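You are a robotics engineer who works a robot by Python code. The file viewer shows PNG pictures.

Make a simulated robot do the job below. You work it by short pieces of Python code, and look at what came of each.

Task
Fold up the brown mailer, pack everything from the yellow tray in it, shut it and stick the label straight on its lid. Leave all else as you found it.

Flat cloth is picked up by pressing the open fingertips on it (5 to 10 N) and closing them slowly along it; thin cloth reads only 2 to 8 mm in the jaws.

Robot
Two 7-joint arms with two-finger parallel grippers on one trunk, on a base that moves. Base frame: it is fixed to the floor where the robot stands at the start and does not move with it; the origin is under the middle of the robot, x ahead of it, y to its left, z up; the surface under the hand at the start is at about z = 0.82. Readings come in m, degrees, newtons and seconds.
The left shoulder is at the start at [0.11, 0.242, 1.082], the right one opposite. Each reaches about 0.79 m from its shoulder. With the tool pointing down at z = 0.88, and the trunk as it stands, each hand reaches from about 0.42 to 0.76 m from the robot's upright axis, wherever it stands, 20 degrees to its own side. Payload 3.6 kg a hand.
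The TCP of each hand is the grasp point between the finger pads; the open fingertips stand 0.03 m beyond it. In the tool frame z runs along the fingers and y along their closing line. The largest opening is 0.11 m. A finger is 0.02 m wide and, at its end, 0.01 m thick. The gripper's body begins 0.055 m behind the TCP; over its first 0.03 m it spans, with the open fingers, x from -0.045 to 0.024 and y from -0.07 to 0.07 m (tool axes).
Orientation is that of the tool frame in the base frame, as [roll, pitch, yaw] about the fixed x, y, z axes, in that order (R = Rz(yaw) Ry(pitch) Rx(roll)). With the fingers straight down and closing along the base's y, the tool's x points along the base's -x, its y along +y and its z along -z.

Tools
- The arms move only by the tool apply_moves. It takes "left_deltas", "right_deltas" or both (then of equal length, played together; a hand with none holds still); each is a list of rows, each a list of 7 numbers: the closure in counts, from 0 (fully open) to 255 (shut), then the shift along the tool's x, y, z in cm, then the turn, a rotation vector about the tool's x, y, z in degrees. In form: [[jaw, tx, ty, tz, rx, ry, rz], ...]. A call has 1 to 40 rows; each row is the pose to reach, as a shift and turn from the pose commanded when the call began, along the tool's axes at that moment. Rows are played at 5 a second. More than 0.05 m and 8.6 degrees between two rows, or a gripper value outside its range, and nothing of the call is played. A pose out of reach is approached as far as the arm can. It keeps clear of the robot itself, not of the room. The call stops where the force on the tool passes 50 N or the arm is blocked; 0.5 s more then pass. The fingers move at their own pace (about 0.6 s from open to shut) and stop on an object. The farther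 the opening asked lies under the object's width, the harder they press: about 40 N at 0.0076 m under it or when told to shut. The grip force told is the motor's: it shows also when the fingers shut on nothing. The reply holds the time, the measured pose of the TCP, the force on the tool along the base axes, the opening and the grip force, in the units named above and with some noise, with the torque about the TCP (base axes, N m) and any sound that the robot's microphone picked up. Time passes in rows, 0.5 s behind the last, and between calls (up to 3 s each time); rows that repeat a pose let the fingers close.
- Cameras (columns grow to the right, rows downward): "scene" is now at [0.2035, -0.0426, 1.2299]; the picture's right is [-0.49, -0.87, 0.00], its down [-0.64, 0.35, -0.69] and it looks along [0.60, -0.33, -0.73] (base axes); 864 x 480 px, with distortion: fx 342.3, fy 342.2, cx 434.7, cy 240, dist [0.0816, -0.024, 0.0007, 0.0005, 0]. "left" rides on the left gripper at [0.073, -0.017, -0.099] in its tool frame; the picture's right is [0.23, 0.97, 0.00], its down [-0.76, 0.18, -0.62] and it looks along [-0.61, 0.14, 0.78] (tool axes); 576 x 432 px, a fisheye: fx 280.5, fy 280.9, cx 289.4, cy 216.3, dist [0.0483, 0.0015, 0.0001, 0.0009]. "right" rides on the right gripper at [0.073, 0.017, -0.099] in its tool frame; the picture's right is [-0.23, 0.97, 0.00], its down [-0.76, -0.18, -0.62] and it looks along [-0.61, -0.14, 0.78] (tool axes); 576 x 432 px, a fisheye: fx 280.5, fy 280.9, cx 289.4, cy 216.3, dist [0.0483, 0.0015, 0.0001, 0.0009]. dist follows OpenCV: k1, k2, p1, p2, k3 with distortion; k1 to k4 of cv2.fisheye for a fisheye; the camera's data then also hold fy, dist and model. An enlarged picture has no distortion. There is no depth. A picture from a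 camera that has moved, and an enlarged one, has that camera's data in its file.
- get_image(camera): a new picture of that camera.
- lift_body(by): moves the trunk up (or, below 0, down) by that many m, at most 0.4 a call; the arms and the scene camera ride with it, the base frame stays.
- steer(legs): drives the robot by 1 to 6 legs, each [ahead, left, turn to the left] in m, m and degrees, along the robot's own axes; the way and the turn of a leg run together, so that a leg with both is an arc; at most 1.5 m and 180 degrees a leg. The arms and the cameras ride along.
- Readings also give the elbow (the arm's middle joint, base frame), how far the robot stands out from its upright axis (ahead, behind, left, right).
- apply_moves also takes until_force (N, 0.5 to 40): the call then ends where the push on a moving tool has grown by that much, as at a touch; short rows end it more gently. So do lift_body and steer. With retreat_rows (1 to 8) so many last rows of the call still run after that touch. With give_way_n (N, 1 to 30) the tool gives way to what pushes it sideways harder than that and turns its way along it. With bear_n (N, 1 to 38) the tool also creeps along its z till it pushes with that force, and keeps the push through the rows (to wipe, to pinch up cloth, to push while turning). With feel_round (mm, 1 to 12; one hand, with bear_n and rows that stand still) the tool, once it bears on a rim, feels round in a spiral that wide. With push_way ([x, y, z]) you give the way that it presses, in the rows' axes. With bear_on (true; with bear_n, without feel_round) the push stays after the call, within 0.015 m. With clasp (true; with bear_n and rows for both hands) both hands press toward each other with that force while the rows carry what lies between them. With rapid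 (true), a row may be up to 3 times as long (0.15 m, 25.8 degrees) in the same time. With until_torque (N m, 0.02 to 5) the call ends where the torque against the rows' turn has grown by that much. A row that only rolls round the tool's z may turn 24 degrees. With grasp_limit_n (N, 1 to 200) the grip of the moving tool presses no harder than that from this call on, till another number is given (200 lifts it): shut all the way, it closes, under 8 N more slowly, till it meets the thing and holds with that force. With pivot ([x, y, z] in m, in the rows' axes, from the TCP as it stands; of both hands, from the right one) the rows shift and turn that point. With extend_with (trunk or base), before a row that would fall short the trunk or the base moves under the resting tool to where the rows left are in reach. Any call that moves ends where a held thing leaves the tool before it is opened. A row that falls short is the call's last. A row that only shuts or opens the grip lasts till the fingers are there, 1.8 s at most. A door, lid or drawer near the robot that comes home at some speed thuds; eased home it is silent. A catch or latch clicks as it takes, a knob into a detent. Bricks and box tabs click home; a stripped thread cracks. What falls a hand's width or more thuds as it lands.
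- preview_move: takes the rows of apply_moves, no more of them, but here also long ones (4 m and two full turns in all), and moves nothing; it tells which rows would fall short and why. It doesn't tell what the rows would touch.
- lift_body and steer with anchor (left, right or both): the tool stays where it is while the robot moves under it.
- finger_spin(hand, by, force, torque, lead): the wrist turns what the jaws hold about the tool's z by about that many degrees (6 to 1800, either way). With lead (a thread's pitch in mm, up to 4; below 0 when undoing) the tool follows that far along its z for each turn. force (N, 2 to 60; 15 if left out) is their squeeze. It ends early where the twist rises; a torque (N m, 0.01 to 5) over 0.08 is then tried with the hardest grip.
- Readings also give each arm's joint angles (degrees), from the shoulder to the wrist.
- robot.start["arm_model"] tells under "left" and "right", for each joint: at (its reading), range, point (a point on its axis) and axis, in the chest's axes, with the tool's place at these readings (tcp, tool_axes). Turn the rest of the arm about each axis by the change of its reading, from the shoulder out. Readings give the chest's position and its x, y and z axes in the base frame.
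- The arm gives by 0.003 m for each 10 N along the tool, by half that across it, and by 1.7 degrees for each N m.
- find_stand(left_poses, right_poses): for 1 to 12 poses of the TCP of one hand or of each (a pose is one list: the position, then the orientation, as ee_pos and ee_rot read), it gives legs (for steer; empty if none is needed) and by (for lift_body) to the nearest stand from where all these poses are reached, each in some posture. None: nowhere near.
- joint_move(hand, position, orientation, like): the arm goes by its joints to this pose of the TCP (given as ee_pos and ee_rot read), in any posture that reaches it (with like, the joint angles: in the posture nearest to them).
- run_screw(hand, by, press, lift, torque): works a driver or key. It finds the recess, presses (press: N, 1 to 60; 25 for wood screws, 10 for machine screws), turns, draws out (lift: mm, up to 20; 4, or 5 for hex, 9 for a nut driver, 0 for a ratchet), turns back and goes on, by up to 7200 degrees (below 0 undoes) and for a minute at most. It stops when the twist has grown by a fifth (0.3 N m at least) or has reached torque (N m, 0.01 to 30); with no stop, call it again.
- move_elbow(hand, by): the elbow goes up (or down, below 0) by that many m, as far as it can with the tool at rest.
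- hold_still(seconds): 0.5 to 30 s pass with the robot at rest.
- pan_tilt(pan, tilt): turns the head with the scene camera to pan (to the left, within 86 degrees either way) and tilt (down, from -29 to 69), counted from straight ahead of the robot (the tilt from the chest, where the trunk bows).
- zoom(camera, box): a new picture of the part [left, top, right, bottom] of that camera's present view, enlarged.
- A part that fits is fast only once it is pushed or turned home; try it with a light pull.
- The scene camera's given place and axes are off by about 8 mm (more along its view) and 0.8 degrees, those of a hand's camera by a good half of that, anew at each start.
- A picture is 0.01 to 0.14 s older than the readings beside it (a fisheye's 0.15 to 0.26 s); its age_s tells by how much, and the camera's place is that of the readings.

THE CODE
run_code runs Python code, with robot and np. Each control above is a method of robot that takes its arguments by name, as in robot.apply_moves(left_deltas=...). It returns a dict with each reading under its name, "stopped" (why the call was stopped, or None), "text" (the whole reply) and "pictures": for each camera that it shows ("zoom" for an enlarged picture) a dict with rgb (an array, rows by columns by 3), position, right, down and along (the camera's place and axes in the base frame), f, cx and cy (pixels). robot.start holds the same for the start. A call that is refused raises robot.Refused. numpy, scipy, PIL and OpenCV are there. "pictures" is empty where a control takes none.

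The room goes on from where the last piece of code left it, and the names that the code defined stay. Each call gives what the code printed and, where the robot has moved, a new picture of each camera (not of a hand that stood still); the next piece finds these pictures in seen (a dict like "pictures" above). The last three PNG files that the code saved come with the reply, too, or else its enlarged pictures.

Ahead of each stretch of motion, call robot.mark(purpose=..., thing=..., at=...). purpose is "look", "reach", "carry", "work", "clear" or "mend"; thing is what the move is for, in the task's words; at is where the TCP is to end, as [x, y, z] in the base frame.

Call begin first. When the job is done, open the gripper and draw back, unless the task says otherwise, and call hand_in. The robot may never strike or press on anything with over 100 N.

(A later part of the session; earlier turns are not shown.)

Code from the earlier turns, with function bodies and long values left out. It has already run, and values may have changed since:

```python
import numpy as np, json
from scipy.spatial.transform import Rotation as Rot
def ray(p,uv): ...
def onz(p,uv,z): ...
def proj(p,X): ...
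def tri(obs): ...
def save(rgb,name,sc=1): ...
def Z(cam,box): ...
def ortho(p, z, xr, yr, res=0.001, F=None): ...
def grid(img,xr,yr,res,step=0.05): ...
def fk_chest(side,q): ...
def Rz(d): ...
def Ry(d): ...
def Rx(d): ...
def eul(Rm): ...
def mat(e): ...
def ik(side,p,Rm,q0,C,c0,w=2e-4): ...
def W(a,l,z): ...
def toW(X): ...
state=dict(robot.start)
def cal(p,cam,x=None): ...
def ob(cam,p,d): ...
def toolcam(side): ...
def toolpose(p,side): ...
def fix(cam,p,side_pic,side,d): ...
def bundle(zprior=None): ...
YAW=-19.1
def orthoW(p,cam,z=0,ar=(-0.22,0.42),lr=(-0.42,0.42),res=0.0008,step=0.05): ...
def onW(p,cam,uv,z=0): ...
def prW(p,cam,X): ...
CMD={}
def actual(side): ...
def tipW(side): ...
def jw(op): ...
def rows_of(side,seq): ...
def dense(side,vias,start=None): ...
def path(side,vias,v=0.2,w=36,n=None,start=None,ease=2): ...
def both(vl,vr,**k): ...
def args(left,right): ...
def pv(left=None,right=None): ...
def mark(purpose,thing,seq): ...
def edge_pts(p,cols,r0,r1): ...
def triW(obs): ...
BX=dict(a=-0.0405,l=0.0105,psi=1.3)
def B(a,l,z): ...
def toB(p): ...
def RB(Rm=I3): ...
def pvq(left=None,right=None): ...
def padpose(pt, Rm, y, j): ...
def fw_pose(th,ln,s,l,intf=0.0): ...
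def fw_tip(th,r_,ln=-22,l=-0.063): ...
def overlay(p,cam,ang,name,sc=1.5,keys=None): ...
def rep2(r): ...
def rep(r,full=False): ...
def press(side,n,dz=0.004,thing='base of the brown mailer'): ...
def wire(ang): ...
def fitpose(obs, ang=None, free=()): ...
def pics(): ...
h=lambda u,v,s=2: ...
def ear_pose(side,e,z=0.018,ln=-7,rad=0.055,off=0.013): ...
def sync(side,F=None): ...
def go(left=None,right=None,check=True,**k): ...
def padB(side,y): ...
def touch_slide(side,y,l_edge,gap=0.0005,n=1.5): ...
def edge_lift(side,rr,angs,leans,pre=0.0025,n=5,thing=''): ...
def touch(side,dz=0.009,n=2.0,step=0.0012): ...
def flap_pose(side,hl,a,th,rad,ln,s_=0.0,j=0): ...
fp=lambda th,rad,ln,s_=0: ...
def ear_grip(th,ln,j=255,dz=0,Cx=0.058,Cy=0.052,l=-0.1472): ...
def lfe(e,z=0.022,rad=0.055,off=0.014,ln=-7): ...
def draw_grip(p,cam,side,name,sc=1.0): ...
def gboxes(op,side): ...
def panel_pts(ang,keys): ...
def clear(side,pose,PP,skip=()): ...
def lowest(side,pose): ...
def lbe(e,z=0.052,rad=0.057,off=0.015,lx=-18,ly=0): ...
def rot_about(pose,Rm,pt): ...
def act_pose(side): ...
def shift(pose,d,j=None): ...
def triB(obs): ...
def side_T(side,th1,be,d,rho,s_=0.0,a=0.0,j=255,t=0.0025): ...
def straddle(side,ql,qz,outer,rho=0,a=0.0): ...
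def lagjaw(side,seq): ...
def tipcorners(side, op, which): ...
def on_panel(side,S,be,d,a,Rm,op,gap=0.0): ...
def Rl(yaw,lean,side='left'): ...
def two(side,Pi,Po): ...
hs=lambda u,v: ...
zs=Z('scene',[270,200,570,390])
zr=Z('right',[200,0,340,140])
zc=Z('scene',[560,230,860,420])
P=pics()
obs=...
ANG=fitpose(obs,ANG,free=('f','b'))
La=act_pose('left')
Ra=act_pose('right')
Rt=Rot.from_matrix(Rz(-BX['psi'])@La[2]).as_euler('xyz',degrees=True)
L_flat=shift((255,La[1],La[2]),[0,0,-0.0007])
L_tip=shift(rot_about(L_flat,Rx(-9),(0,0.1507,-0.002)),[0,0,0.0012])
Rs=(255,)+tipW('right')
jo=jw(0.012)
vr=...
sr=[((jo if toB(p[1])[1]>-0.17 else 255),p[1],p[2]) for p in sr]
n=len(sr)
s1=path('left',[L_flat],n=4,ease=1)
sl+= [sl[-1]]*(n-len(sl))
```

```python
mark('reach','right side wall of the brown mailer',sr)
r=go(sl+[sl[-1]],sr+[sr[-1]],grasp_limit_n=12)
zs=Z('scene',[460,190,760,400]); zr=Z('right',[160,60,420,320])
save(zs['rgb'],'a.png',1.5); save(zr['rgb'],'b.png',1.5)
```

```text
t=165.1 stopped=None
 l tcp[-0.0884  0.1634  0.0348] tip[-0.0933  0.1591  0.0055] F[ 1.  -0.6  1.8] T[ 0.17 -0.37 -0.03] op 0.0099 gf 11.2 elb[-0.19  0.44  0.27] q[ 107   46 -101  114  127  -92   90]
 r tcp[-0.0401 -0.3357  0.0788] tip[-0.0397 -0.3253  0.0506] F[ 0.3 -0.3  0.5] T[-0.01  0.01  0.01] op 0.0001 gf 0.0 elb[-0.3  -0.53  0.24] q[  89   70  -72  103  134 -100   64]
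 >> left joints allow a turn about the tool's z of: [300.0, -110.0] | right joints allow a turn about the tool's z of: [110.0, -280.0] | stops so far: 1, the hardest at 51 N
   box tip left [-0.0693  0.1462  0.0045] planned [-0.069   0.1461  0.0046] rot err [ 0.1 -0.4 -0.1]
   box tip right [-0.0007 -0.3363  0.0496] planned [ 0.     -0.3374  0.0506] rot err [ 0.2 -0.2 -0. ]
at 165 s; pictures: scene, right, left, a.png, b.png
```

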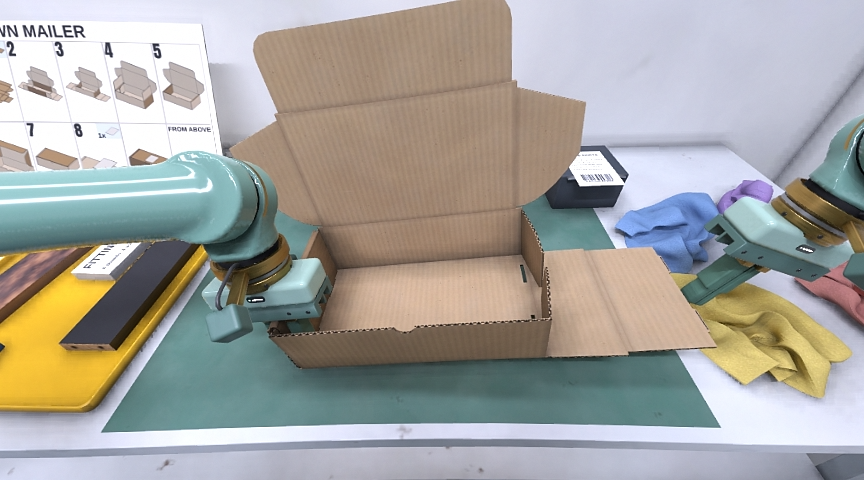

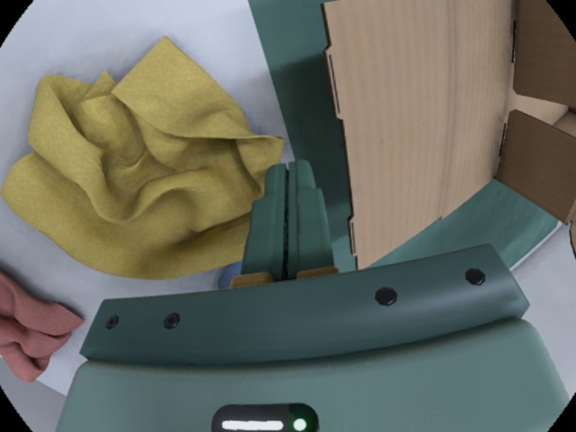

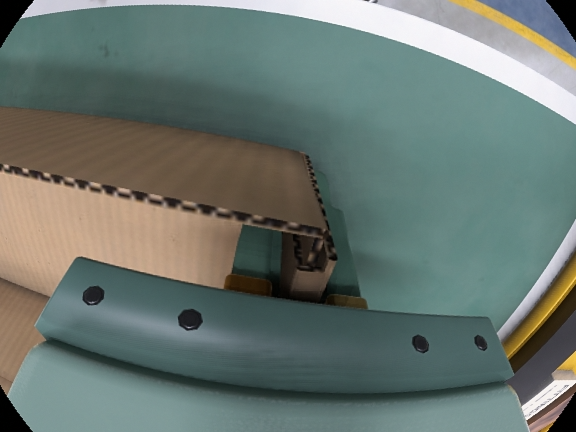

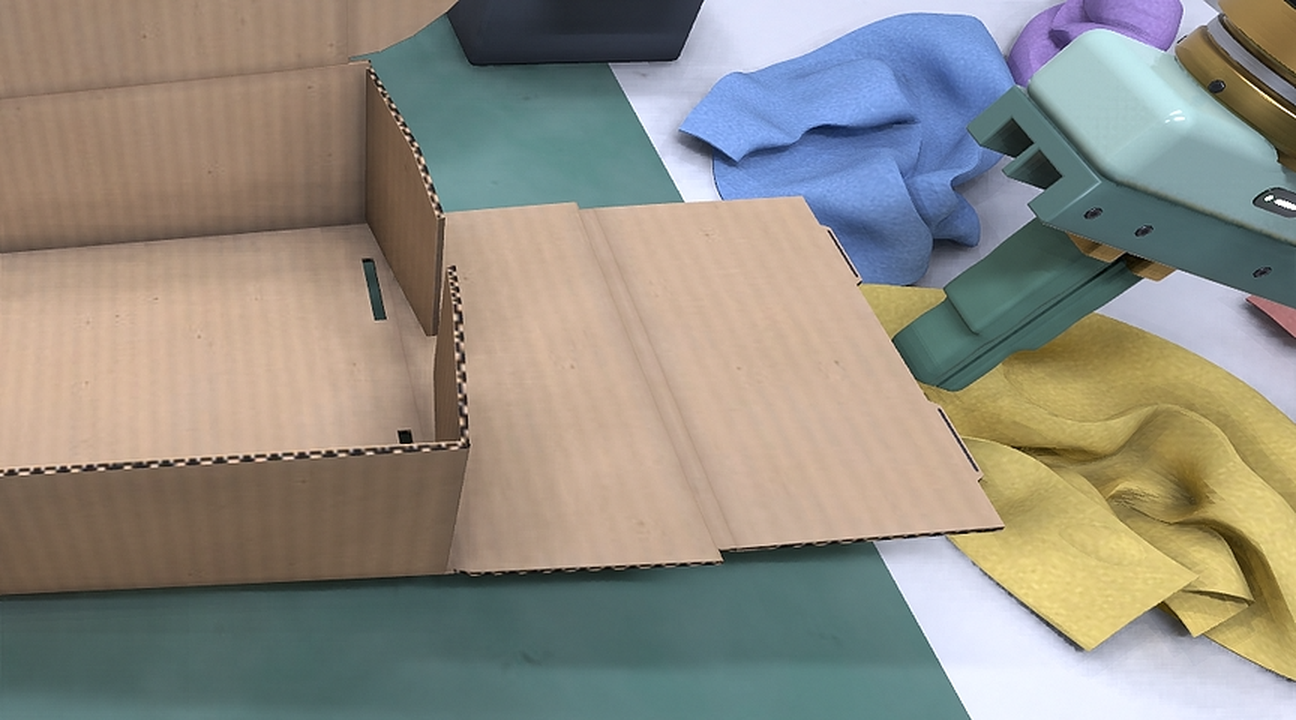

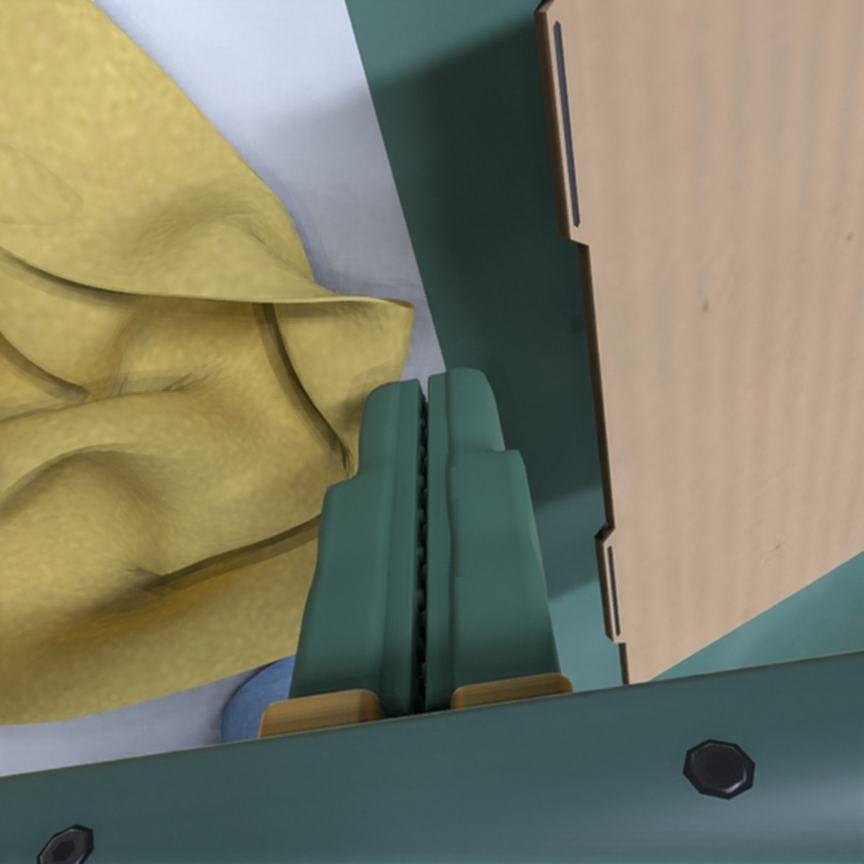

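```python
Rp=seen['right']
print('front corner',triB([(zs,'scene',hs(1003,527)),(Rp,'right',[325,3])]))
print('back corner',triB([(zs,'scene',hs(804,198)),(Rp,'right',[359,268]),(zr,'right',hs(630,684))]))
print('tabF inner',triB([(zs,'scene',hs(930,403)),(zr,'right',hs(589,243))]))
print('tabB inner',triB([(zs,'scene',hs(858,286)),(zr,'right',hs(611,527))]))
print('spine back',triB([(zs,'scene',hs(577,204)),(Rp,'right',[443,218])]))
print(padB('right',0.01))
lab4=Z('scene',[535,135,645,215]); save(lab4['rgb'],'a.png',1.5)
```

```text
front corner (array([-0.0801, -0.3125,  0.0691]), array([0.0002, 0.0002]))
back corner (array([ 0.0693, -0.3134,  0.0681]), array([0.0012, 0.0012, 0.0003]))
tabF inner (array([-0.0321, -0.3134,  0.0692]), array([0.0001, 0.0001]))
tabB inner (array([ 0.0227, -0.3143,  0.0681]), array([0.0001, 0.0001]))
spine back (array([ 0.0768, -0.2273,  0.0564]), array([0.0004, 0.0004]))
[-0.0007 -0.3269  0.0531]
at 165 s; pictures: a.png
```

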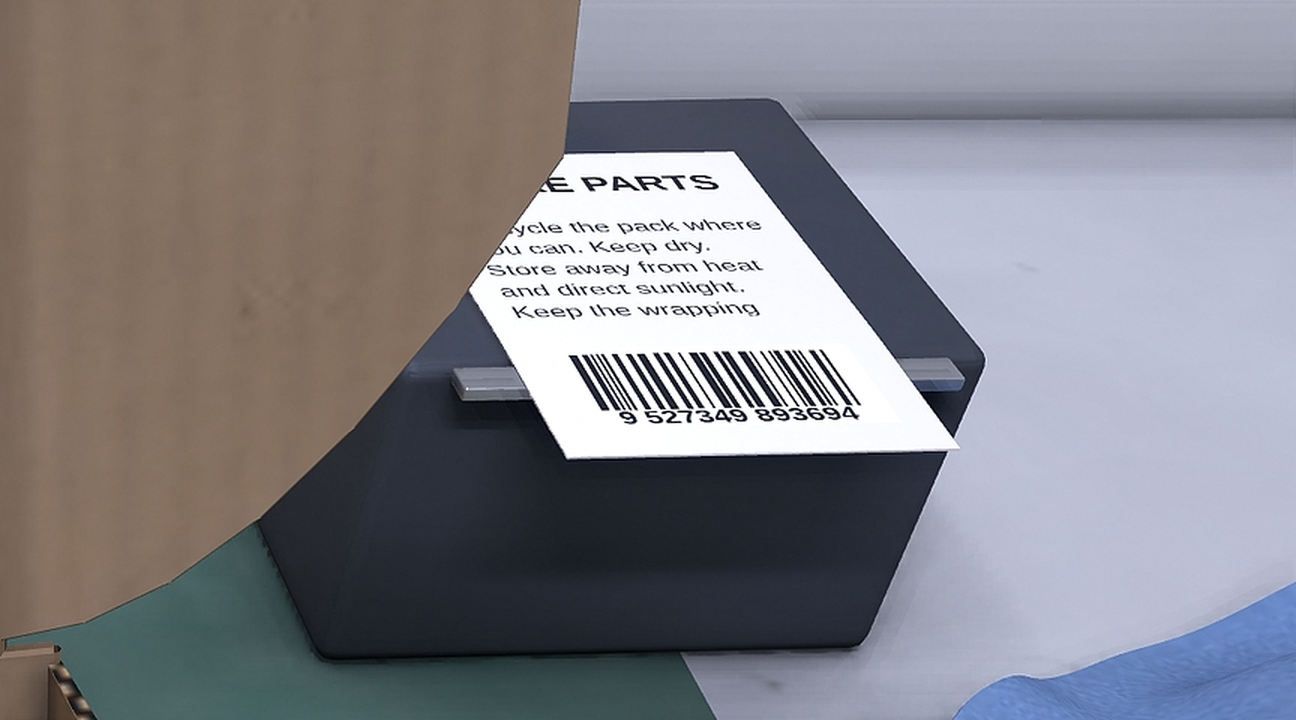

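```python
def tipped(p,tau): return rot_about(p,Rx(-tau),(0,0.1507,-0.002))
a0=-0.004
pre=[padpose((a0,-l,z),Rx(20),0.01,255) for l,z in[(0.321,0.0535),(0.313,0.053),(0.307,0.054),(0.3035,0.058)]]
keys=[((6,32,0.084,28,0.017),8),((25,56,0.084,25,0.019),5),((50,80,0.064,20,0),2),((72,102,0.062,14,0),0),((89,125,0.058,10,0),0),((90,140,0.057,5,0),0),((90,158,0.057,0,0),0),((90,168,0.057,-3,0),0)]
vias=[tipped(side_T('right',*k,a=a0-0.001*i),tau) for i,(k,tau) in enumerate(keys)]
body=path('right',vias,v=0.09,start=pre[-1],ease=1.5)
sr=pre+body
ls=[-toB(v[1])[1] for v in vias]; taus=[t for _,t in keys]
sl=[]
for p in sr:
    tau=np.interp(-(-toB(p[1])[1]),[-x for x in [-toB(pre[-1][1])[1]]+ls],[9]+taus)
    sl.append(shift(tipped(L_flat,tau),[0,0,0.0012*tau/9]))
    print(round(tau,1),toB(p[1]))
print(pvq(sl,sr))
```

```text
9.0 [-0.004  -0.3304  0.0501]
9.0 [-0.004  -0.3224  0.0496]
9.0 [-0.004  -0.3164  0.0506]
9.0 [-0.004  -0.3129  0.0546]
9.0 [-0.0039 -0.3123  0.0603]
8.6 [-0.0039 -0.308   0.0772]
8.1 [-0.004  -0.3006  0.0929]
7.0 [-0.0043 -0.2895  0.1062]
5.7 [-0.0048 -0.2753  0.1162]
4.5 [-0.0052 -0.2603  0.1246]
3.5 [-0.0056 -0.245   0.1321]
2.4 [-0.0059 -0.2288  0.1373]
1.5 [-0.0062 -0.2122  0.1391]
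0.8 [-0.0066 -0.1955  0.1401]
0.1 [-0.0069 -0.1788  0.1405]
0.0 [-0.0073 -0.1621  0.1399]
0.0 [-0.0076 -0.1456  0.1374]
0.0 [-0.008  -0.1295  0.1332]
0.0 [-0.009  -0.1174  0.1237]
0.0 [-0.0099 -0.1082  0.1108]
0.0 [-0.011  -0.1043  0.1008]
0.0 [-0.011  -0.1043  0.1008]
every row is in reach
at 165 s; pictures: scene
```

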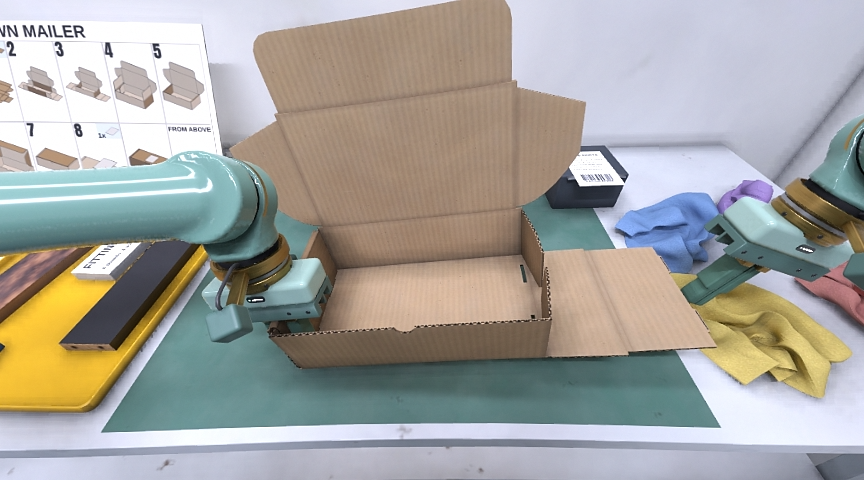

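```python
keys[0]=((7,35,0.084,28,0.021),8); keys[1]=((25,56,0.084,25,0.021),5)
vias=[tipped(side_T('right',*k,a=a0-0.001*i),tau) for i,(k,tau) in enumerate(keys)]
sr=pre+path('right',vias,v=0.09,start=pre[-1],ease=1.5)
ls=[-toB(v[1])[1] for v in vias]; sl=[]
for p in sr:
    tau=np.interp(toB(p[1])[1],[-x for x in [-toB(pre[-1][1])[1]]+ls],[9]+taus)
    sl.append(shift(tipped(L_flat,tau),[0,0,0.0012*tau/9]))
mark('work','right side wall of the brown mailer',sr)
r=go(sl+[sl[-1]],sr+[sr[-1]])
zs=Z('scene',[420,200,660,400]); zr=Z('right',[160,20,460,320])
save(zs['rgb'],'a.png',1.5); save(zr['rgb'],'b.png',1.5)
```

```text
t=169.9 stopped=None
 l tcp[-0.0889  0.1588  0.0335] tip[-0.0935  0.159   0.0039] F[0.2 1.5 5.8] T[-0.07 -0.27 -0.02] op 0.0098 gf 10.8 elb[-0.17  0.42  0.28] q[ 110   40 -105  113  128  -97   99]
 r tcp[-0.0423 -0.0909  0.1332] tip[-0.0423 -0.0924  0.1032] F[1.7 0.3 2.5] T[-0.05 -0.08 -0.02] op 0.0001 gf 0.0 elb[-0.14 -0.35  0.31] q[ 113   26  -90  102  137 -117  117]
 >> left joints allow a turn about the tool's z of: [310.0, -100.0] | right joints allow a turn about the tool's z of: [100.0, -320.0] | stops so far: 1, the hardest at 51 N
   mean left [-0.14  0.88  4.65]
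   mean right [1.78 0.44 2.12]
   box tip left [-0.0695  0.146   0.0029] planned [-0.069   0.1453  0.0026] rot err [-0.1 -0.7  0. ]
   box tip right [-0.0105 -0.1036  0.1022] planned [-0.011  -0.1043  0.1008] rot err [ 0.1 -0.1 -0.2]
at 170 s; pictures: scene, right, left, a.png, b.png
```

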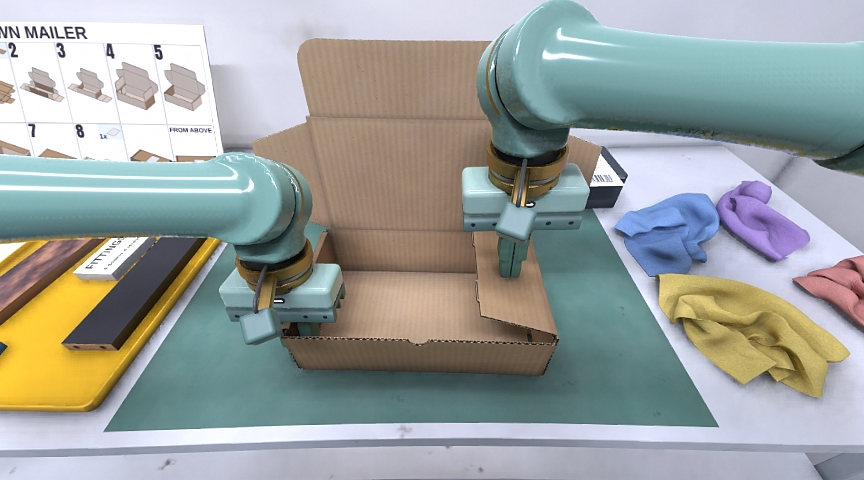

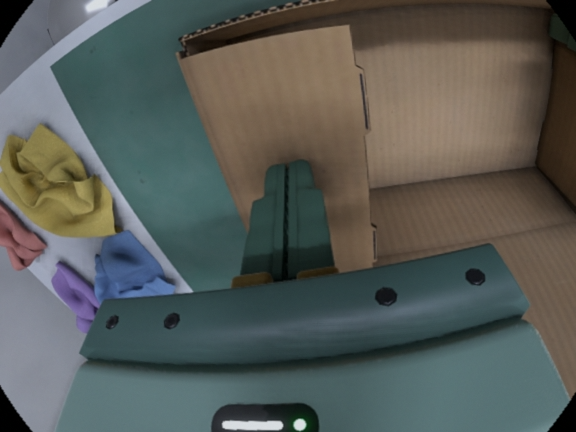

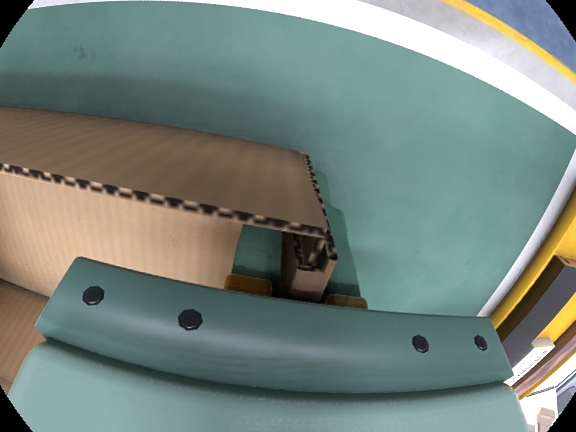

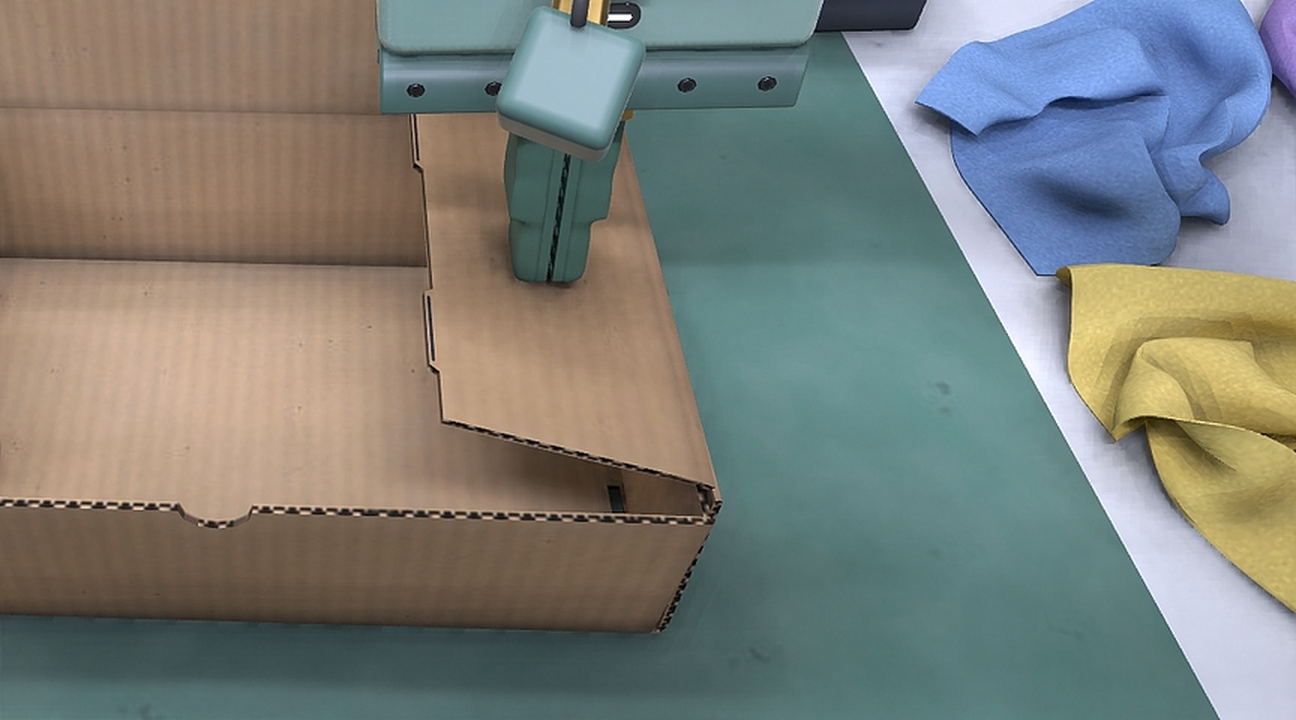

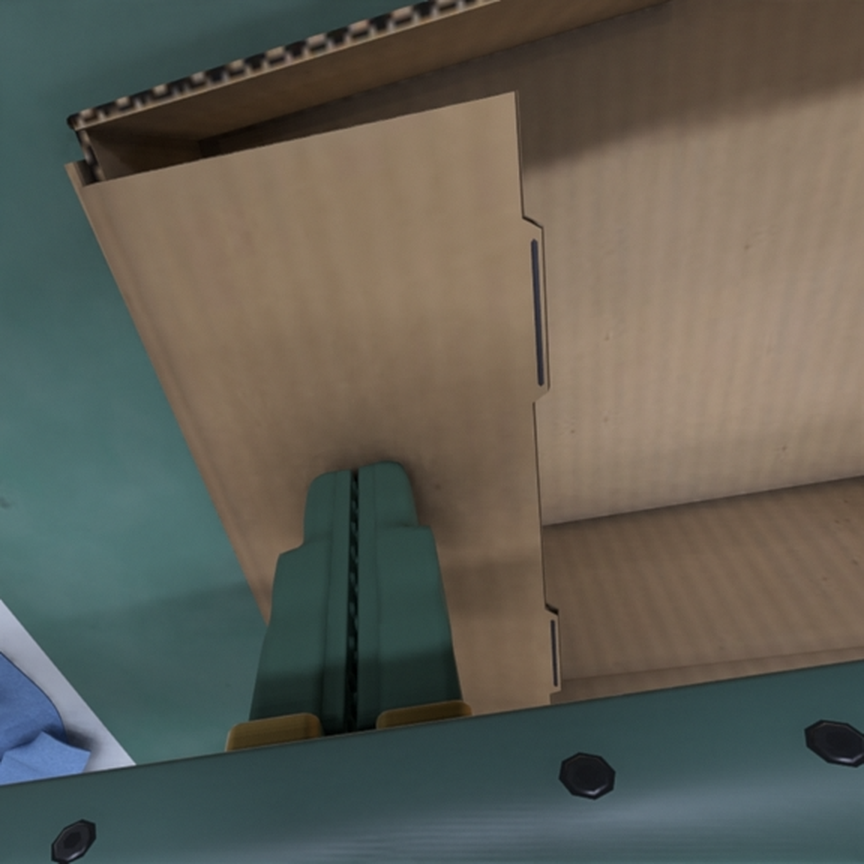

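```python
Rp=seen['right']; Sp=seen['scene']
ANG.update(sR=90,iR=78,fR=90,bR=90)
obs=[(zs,'scene',hs(712,520),'f',3),(zs,'scene',hs(659,631),'sR',0),(zs,'scene',hs(607,487),'slot2',0),(zs,'scene',hs(443,421),'iR',3),(zr,'right',hs(516,93),'iR',3),(zr,'right',hs(74,122),'f',3),(zr,'right',hs(72,165),'sR',3),(zs,'scene',hs(718,502),'sR',3),
     (Sp,'scene',[306,117],'lid',2),(Sp,'scene',[283,337],'f',2)]
ANG=fitpose(obs,ANG,free=('f','b','iR','sR'))
print(toB(act_pose('left')[1]),toB(act_pose('right')[1]))
print(triB([(zs,'scene',hs(443,421)),(zr,'right',hs(516,93))]),triB([(zs,'scene',hs(718,502)),(zr,'right',hs(72,165))]),triB([(zs,'scene',hs(703,485)),(zr,'right',hs(88,184))]))
overlay(zr,'right',ANG,'a.png',1.5,keys=['base','f','b','sR','iR','fR'])
```

```text
fit [-0.0303  0.0113 -2.4767 85.5073 86.426  73.4488 91.3789] res mm [-0.1  0.   1.   0.6  0.4 -0.9 -1.1 -0.3 -0.8 -0.1 -4.2  0.  -1.5 -0.1 -1.7 -0.9 -3.4 -1.9 -3.8 -2.3]
[-0.0696  0.1448  0.0029] [-0.0076 -0.1041  0.1022]
(array([-0.0766, -0.0658,  0.1092]), array([0.0008, 0.0008])) (array([-0.0826, -0.1487,  0.0803]), array([0.0011, 0.0011])) (array([-0.0791, -0.1449,  0.0839]), array([0.0004, 0.0004]))
at 170 s; pictures: a.png
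```

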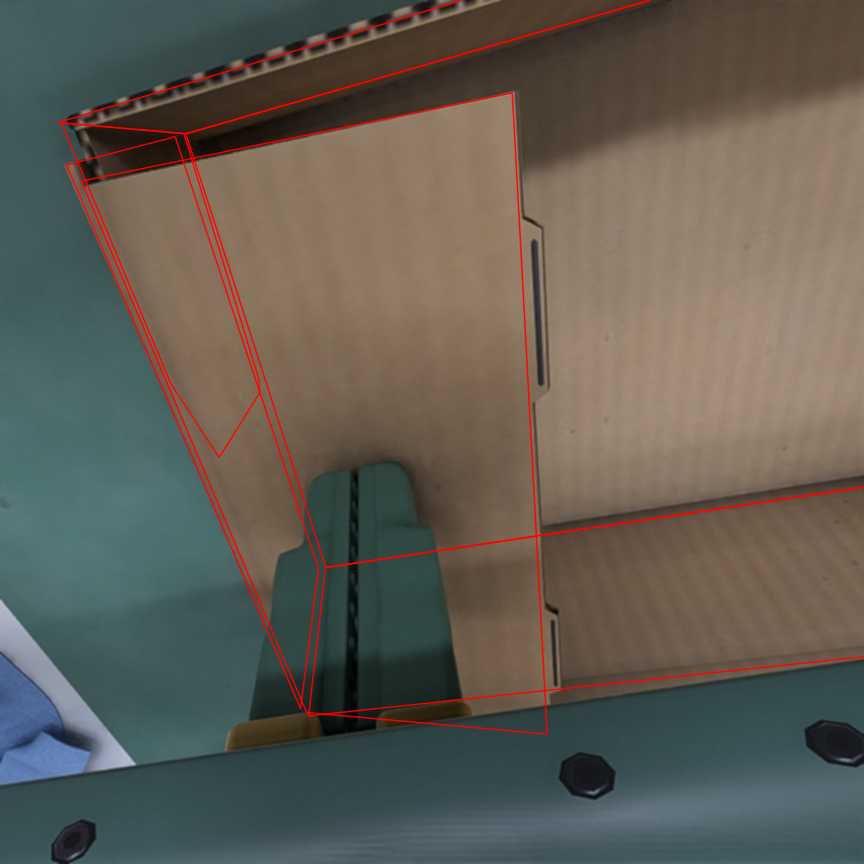

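```python
def strad(ql,qz,outer,rho=0,a=-0.0076,pit=0):
    op=outer-ql
    return padpose((a,-ql,qz+0.01*abs(np.sin(np.radians(pit)))),Ry(pit)@Rx(rho),op/2,jw(op))
s1=[strad(l,z,o,-4) for l,z,o in[(0.102,0.1005,0.112),(0.101,0.098,0.128),(0.100,0.095,0.145),(0.099,0.091,0.159)]]
s2=[strad(l,z,o,rho,pit=pt) for l,z,o,rho,pt in[(0.098,0.0826,0.161,-3,0),(0.098,0.072,0.160,-2,0),(0.100,0.062,0.157,-1,-1),(0.104,0.0515,0.154,0,-3),(0.110,0.041,0.153,0,-6),(0.117,0.0325,0.152,0,-9),(0.125,0.025,0.1515,0,-12),(0.1335,0.020,0.151,0,-14),(0.1415,0.016,0.1505,0,-15)]]
sr=lagjaw('right',s1+s2)
for j,p,Rw in sr: print(round(j),toB(p))
print(pvq(right=sr))
mark('work','right inner wall of the brown mailer',sr)
r=go(right=sr+[sr[-1]],until_force=18,grasp_limit_n=18)
op=state['right_opening'];print(padB('right',op/2),padB('right',-op/2))
zs=Z('scene',[440,220,640,390]); zr=Z('right',[180,120,400,340])
save(zs['rgb'],'a.png',1.5); save(np.clip(zr['rgb']*1.4,0,255),'b.png',1.5)
```

```text
255 [-0.0076 -0.107   0.1008]
232 [-0.0076 -0.1145  0.0989]
192 [-0.0076 -0.1224  0.0966]
151 [-0.0076 -0.1289  0.0931]
116 [-0.0076 -0.1295  0.0842]
116 [-0.0076 -0.129   0.0731]
116 [-0.0076 -0.1285  0.0627]
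116 [-0.0076 -0.129   0.052 ]
139 [-0.0076 -0.1315  0.042 ]
155 [-0.0076 -0.1345  0.0341]
174 [-0.0076 -0.1382  0.0271]
194 [-0.0076 -0.1422  0.0224]
214 [-0.0076 -0.146   0.0186]
234 [-0.0076 -0.146   0.0186]
every row is in reach
t=175.9 stopped=None
 l tcp[-0.0903  0.1564  0.0338] tip[-0.095   0.1565  0.0042] F[ 1.  -5.1  3.6] T[-0.08 -0.17 -0.04] op 0.0099 gf 10.7 elb[-0.17  0.42  0.28] q[ 111   40 -105  113  128  -97   99]
 r tcp[-0.0531 -0.1304  0.0513] tip[-0.0453 -0.1301  0.0223] F[-1.4  6.9 10.6] T[ 0.44  0.1  -0.01] op 0.0207 gf 13.8 elb[-0.17 -0.41  0.24] q[  99   38  -89  121  104 -106  119]
 >> right joints allow a turn about the tool's z of: [50.0, -300.0] | stops so far: 1, the hardest at 51 N
   mean left [-0.16 -7.05  3.41]
   mean right [-1.29  8.8   7.62]
   box tip right [-0.009  -0.1419  0.0213] planned [-0.0076 -0.146   0.0186] rot err [1.2 0.  0.2]
[-0.009  -0.1316  0.0215] [-0.0089 -0.1523  0.0211]
at 176 s; pictures: scene, right, a.png, b.png
```

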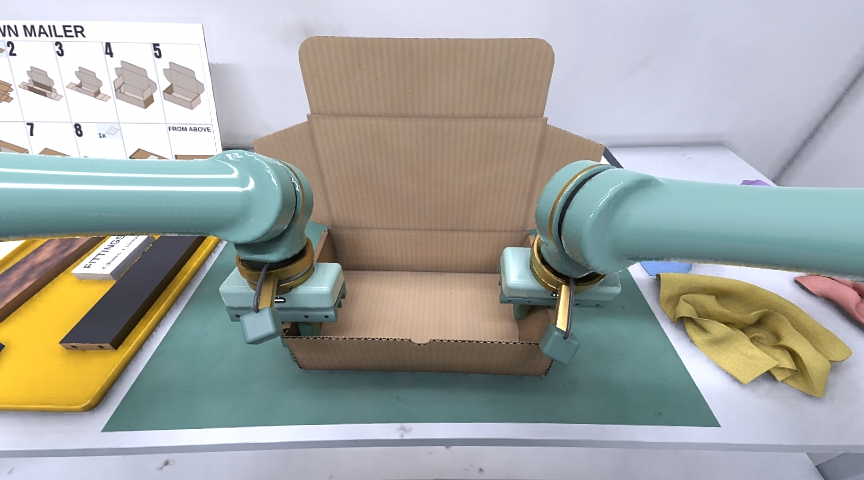

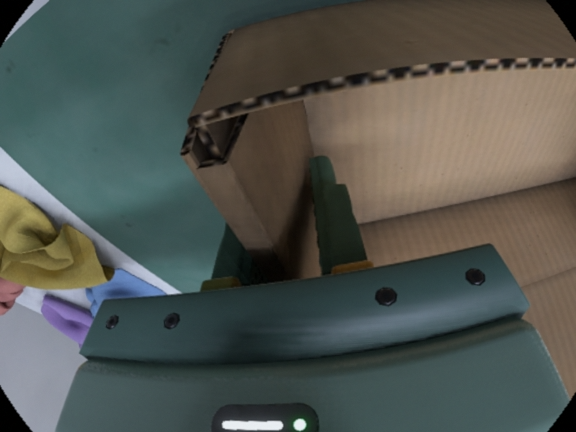

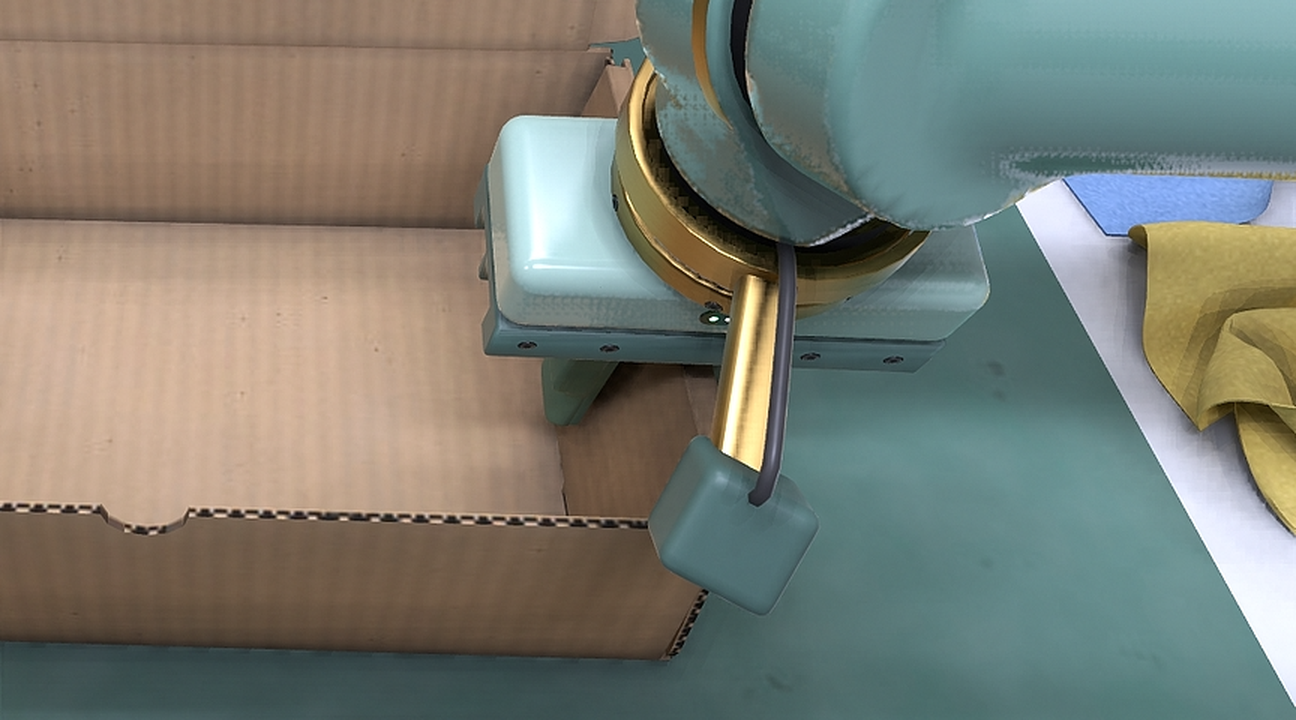

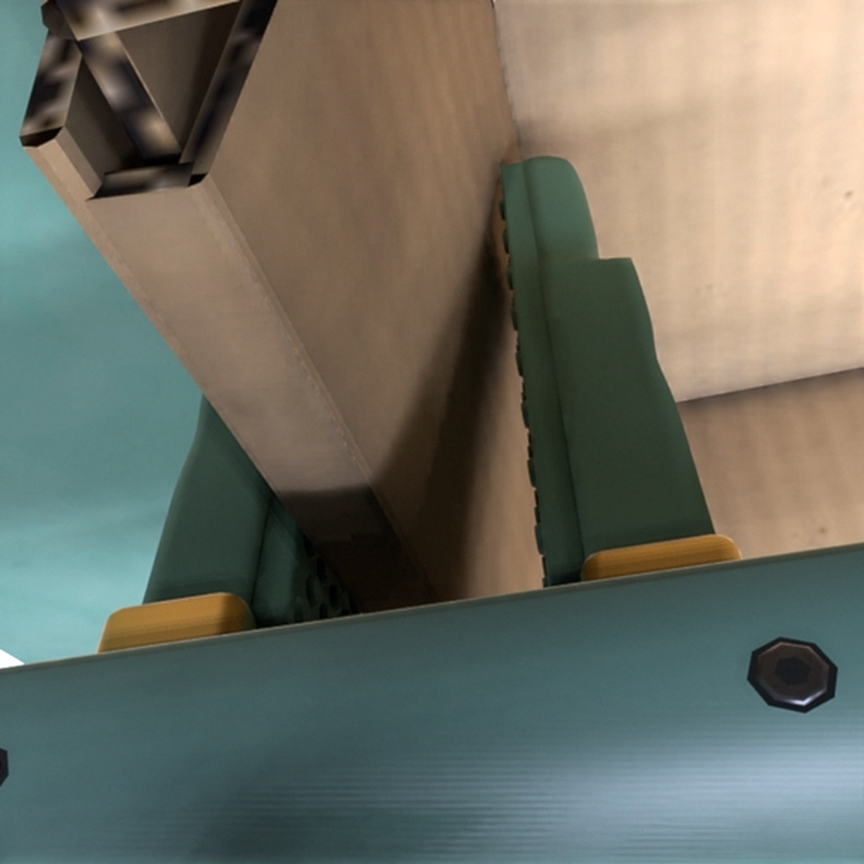

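```python
ps=(255,)+tipW('right')
seq=[shift(ps,[0,0.0005,dz]) for dz in (0.0015,0.003,0.003,0.003,0.003)]
mark('work','right inner wall of the brown mailer',seq)
r=go(right=seq,grasp_limit_n=30)
op=state['right_opening'];print(padB('right',op/2),padB('right',-op/2))
zs=Z('scene',[440,220,640,390]); zr=Z('right',[170,90,370,290])
save(zs['rgb'],'a.png',1.5); save(np.clip(zr['rgb']*1.4,0,255),'b.png',1.5)
```

```text
t=177.2 stopped=None
 l tcp[-0.0884  0.1573  0.0333] tip[-0.0931  0.1574  0.0037] F[0.  1.7 5. ] T[-0.11 -0.25  0.02] op 0.0098 gf 10.6 elb[-0.17  0.42  0.28] q[ 111   40 -105  113  128  -97   99]
 r tcp[-0.0519 -0.1334  0.0519] tip[-0.0441 -0.1336  0.0229] F[-1.9 -3.6  2.1] T[-0.03 -0.    0.03] op 0.0089 gf 27.9 elb[-0.16 -0.41  0.24] q[ 100   38  -90  121  104 -107  120]
 >> right joints allow a turn about the tool's z of: [50.0, -310.0] | stops so far: 1, the hardest at 51 N
   mean left [0.01 0.29 4.27]
   mean right [-1.27 -2.24  1.65]
   box tip right [-0.0075 -0.1454  0.0219] planned [-0.0076 -0.1455  0.0216] rot err [ 0.1 -0.2  0.3]
[-0.0076 -0.1409  0.022 ] [-0.0075 -0.1498  0.0219]
at 177 s; pictures: scene, right, a.png, b.png
```

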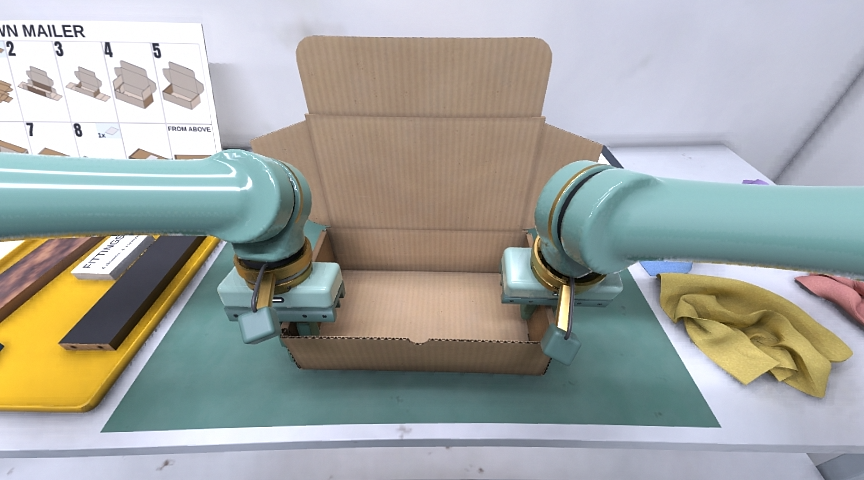

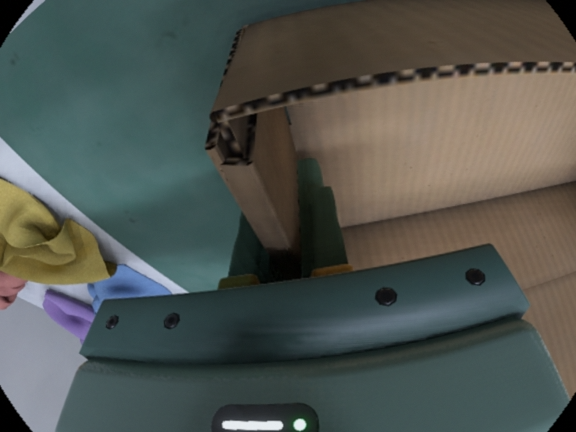

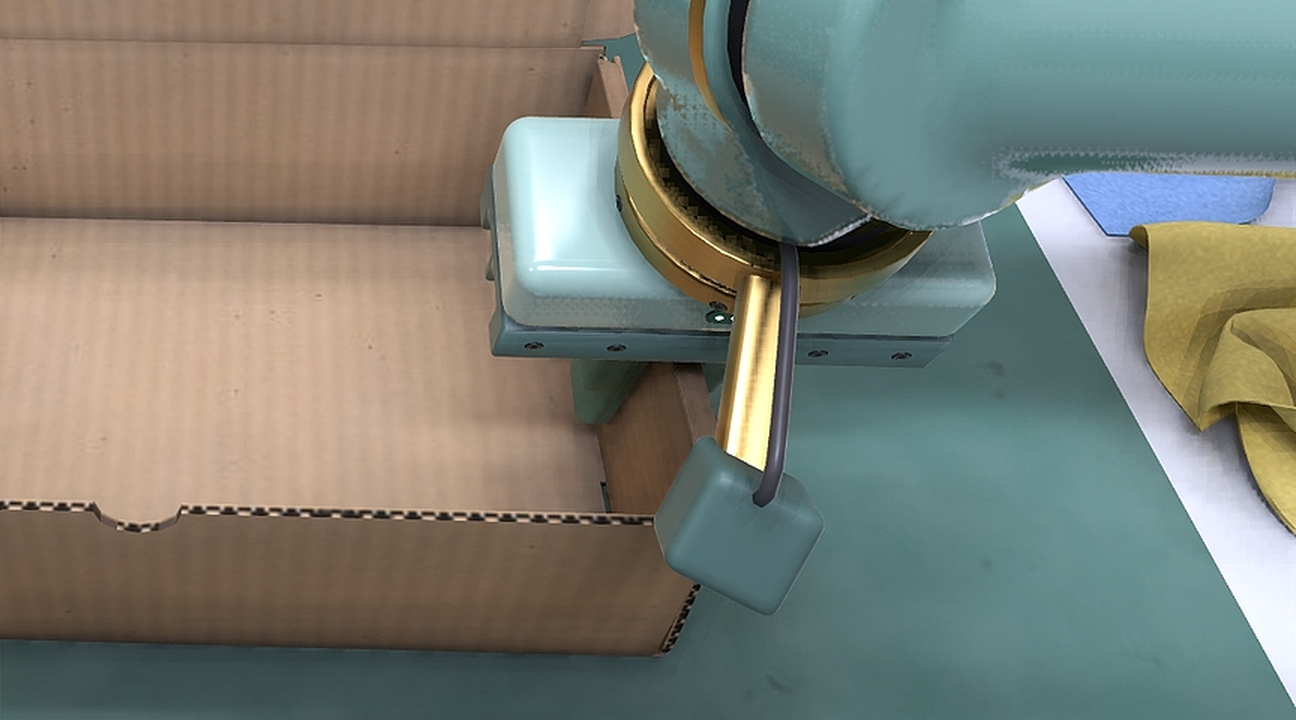

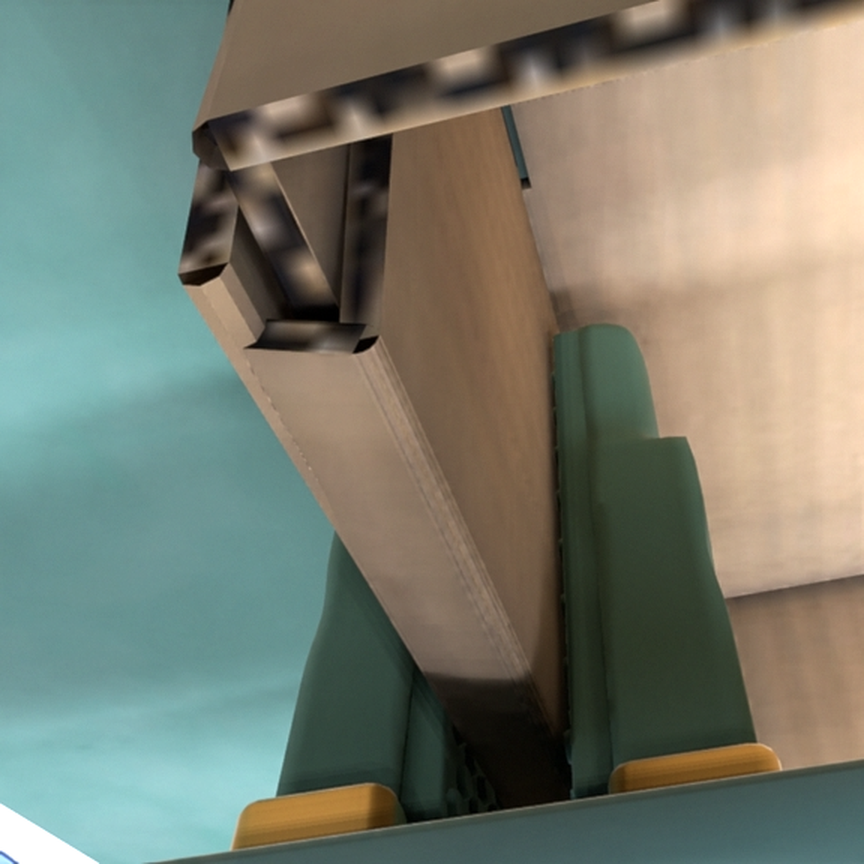

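```python
ps=(255,)+tipW('right'); z0=toB(ps[1])[2]
seq=[shift(ps,[0.0005,-0.001,z-z0]) for z in (z0,0.017,0.012,0.007,0.003,-0.001,-0.005,-0.008)]
mark('work','top of the right wall of the brown mailer',seq)
r=go(right=seq,grasp_limit_n=6,until_force=35)
print(r.get('heard'))
zs=Z('scene',[440,220,640,390]); zr=Z('right',[150,90,370,310])
save(zs['rgb'],'a.png',1.5); save(np.clip(zr['rgb']*1.4,0,255),'b.png',1.5)
```

```text
t=179.2 stopped=None
 l tcp[-0.0888  0.1576  0.0351] tip[-0.0934  0.1577  0.0055] F[ 2.4 -0.6  3.7] T[-0.13 -0.1   0.07] op 0.0098 gf 10.3 elb[-0.17  0.42  0.28] q[ 111   40 -105  113  128  -97   99]
 r tcp[-0.0528 -0.1329  0.0359] tip[-0.0453 -0.1332  0.0069] F[-1.4 -4.2 34.2] T[-0.11  0.84  0.11] op 0.0096 gf 8.1 elb[-0.17 -0.41  0.23] q[  97   38  -90  120  102 -106  118]
 >> right joints allow a turn about the tool's z of: [50.0, -290.0] | heard: click, click | stops so far: 1, the hardest at 51 N
   box tip right [-0.0088 -0.145   0.0059] planned [-0.0071 -0.1465 -0.008 ] rot err [-0.1  0.4  0.2]
click, click
at 179 s; pictures: scene, right, a.png, b.png
```

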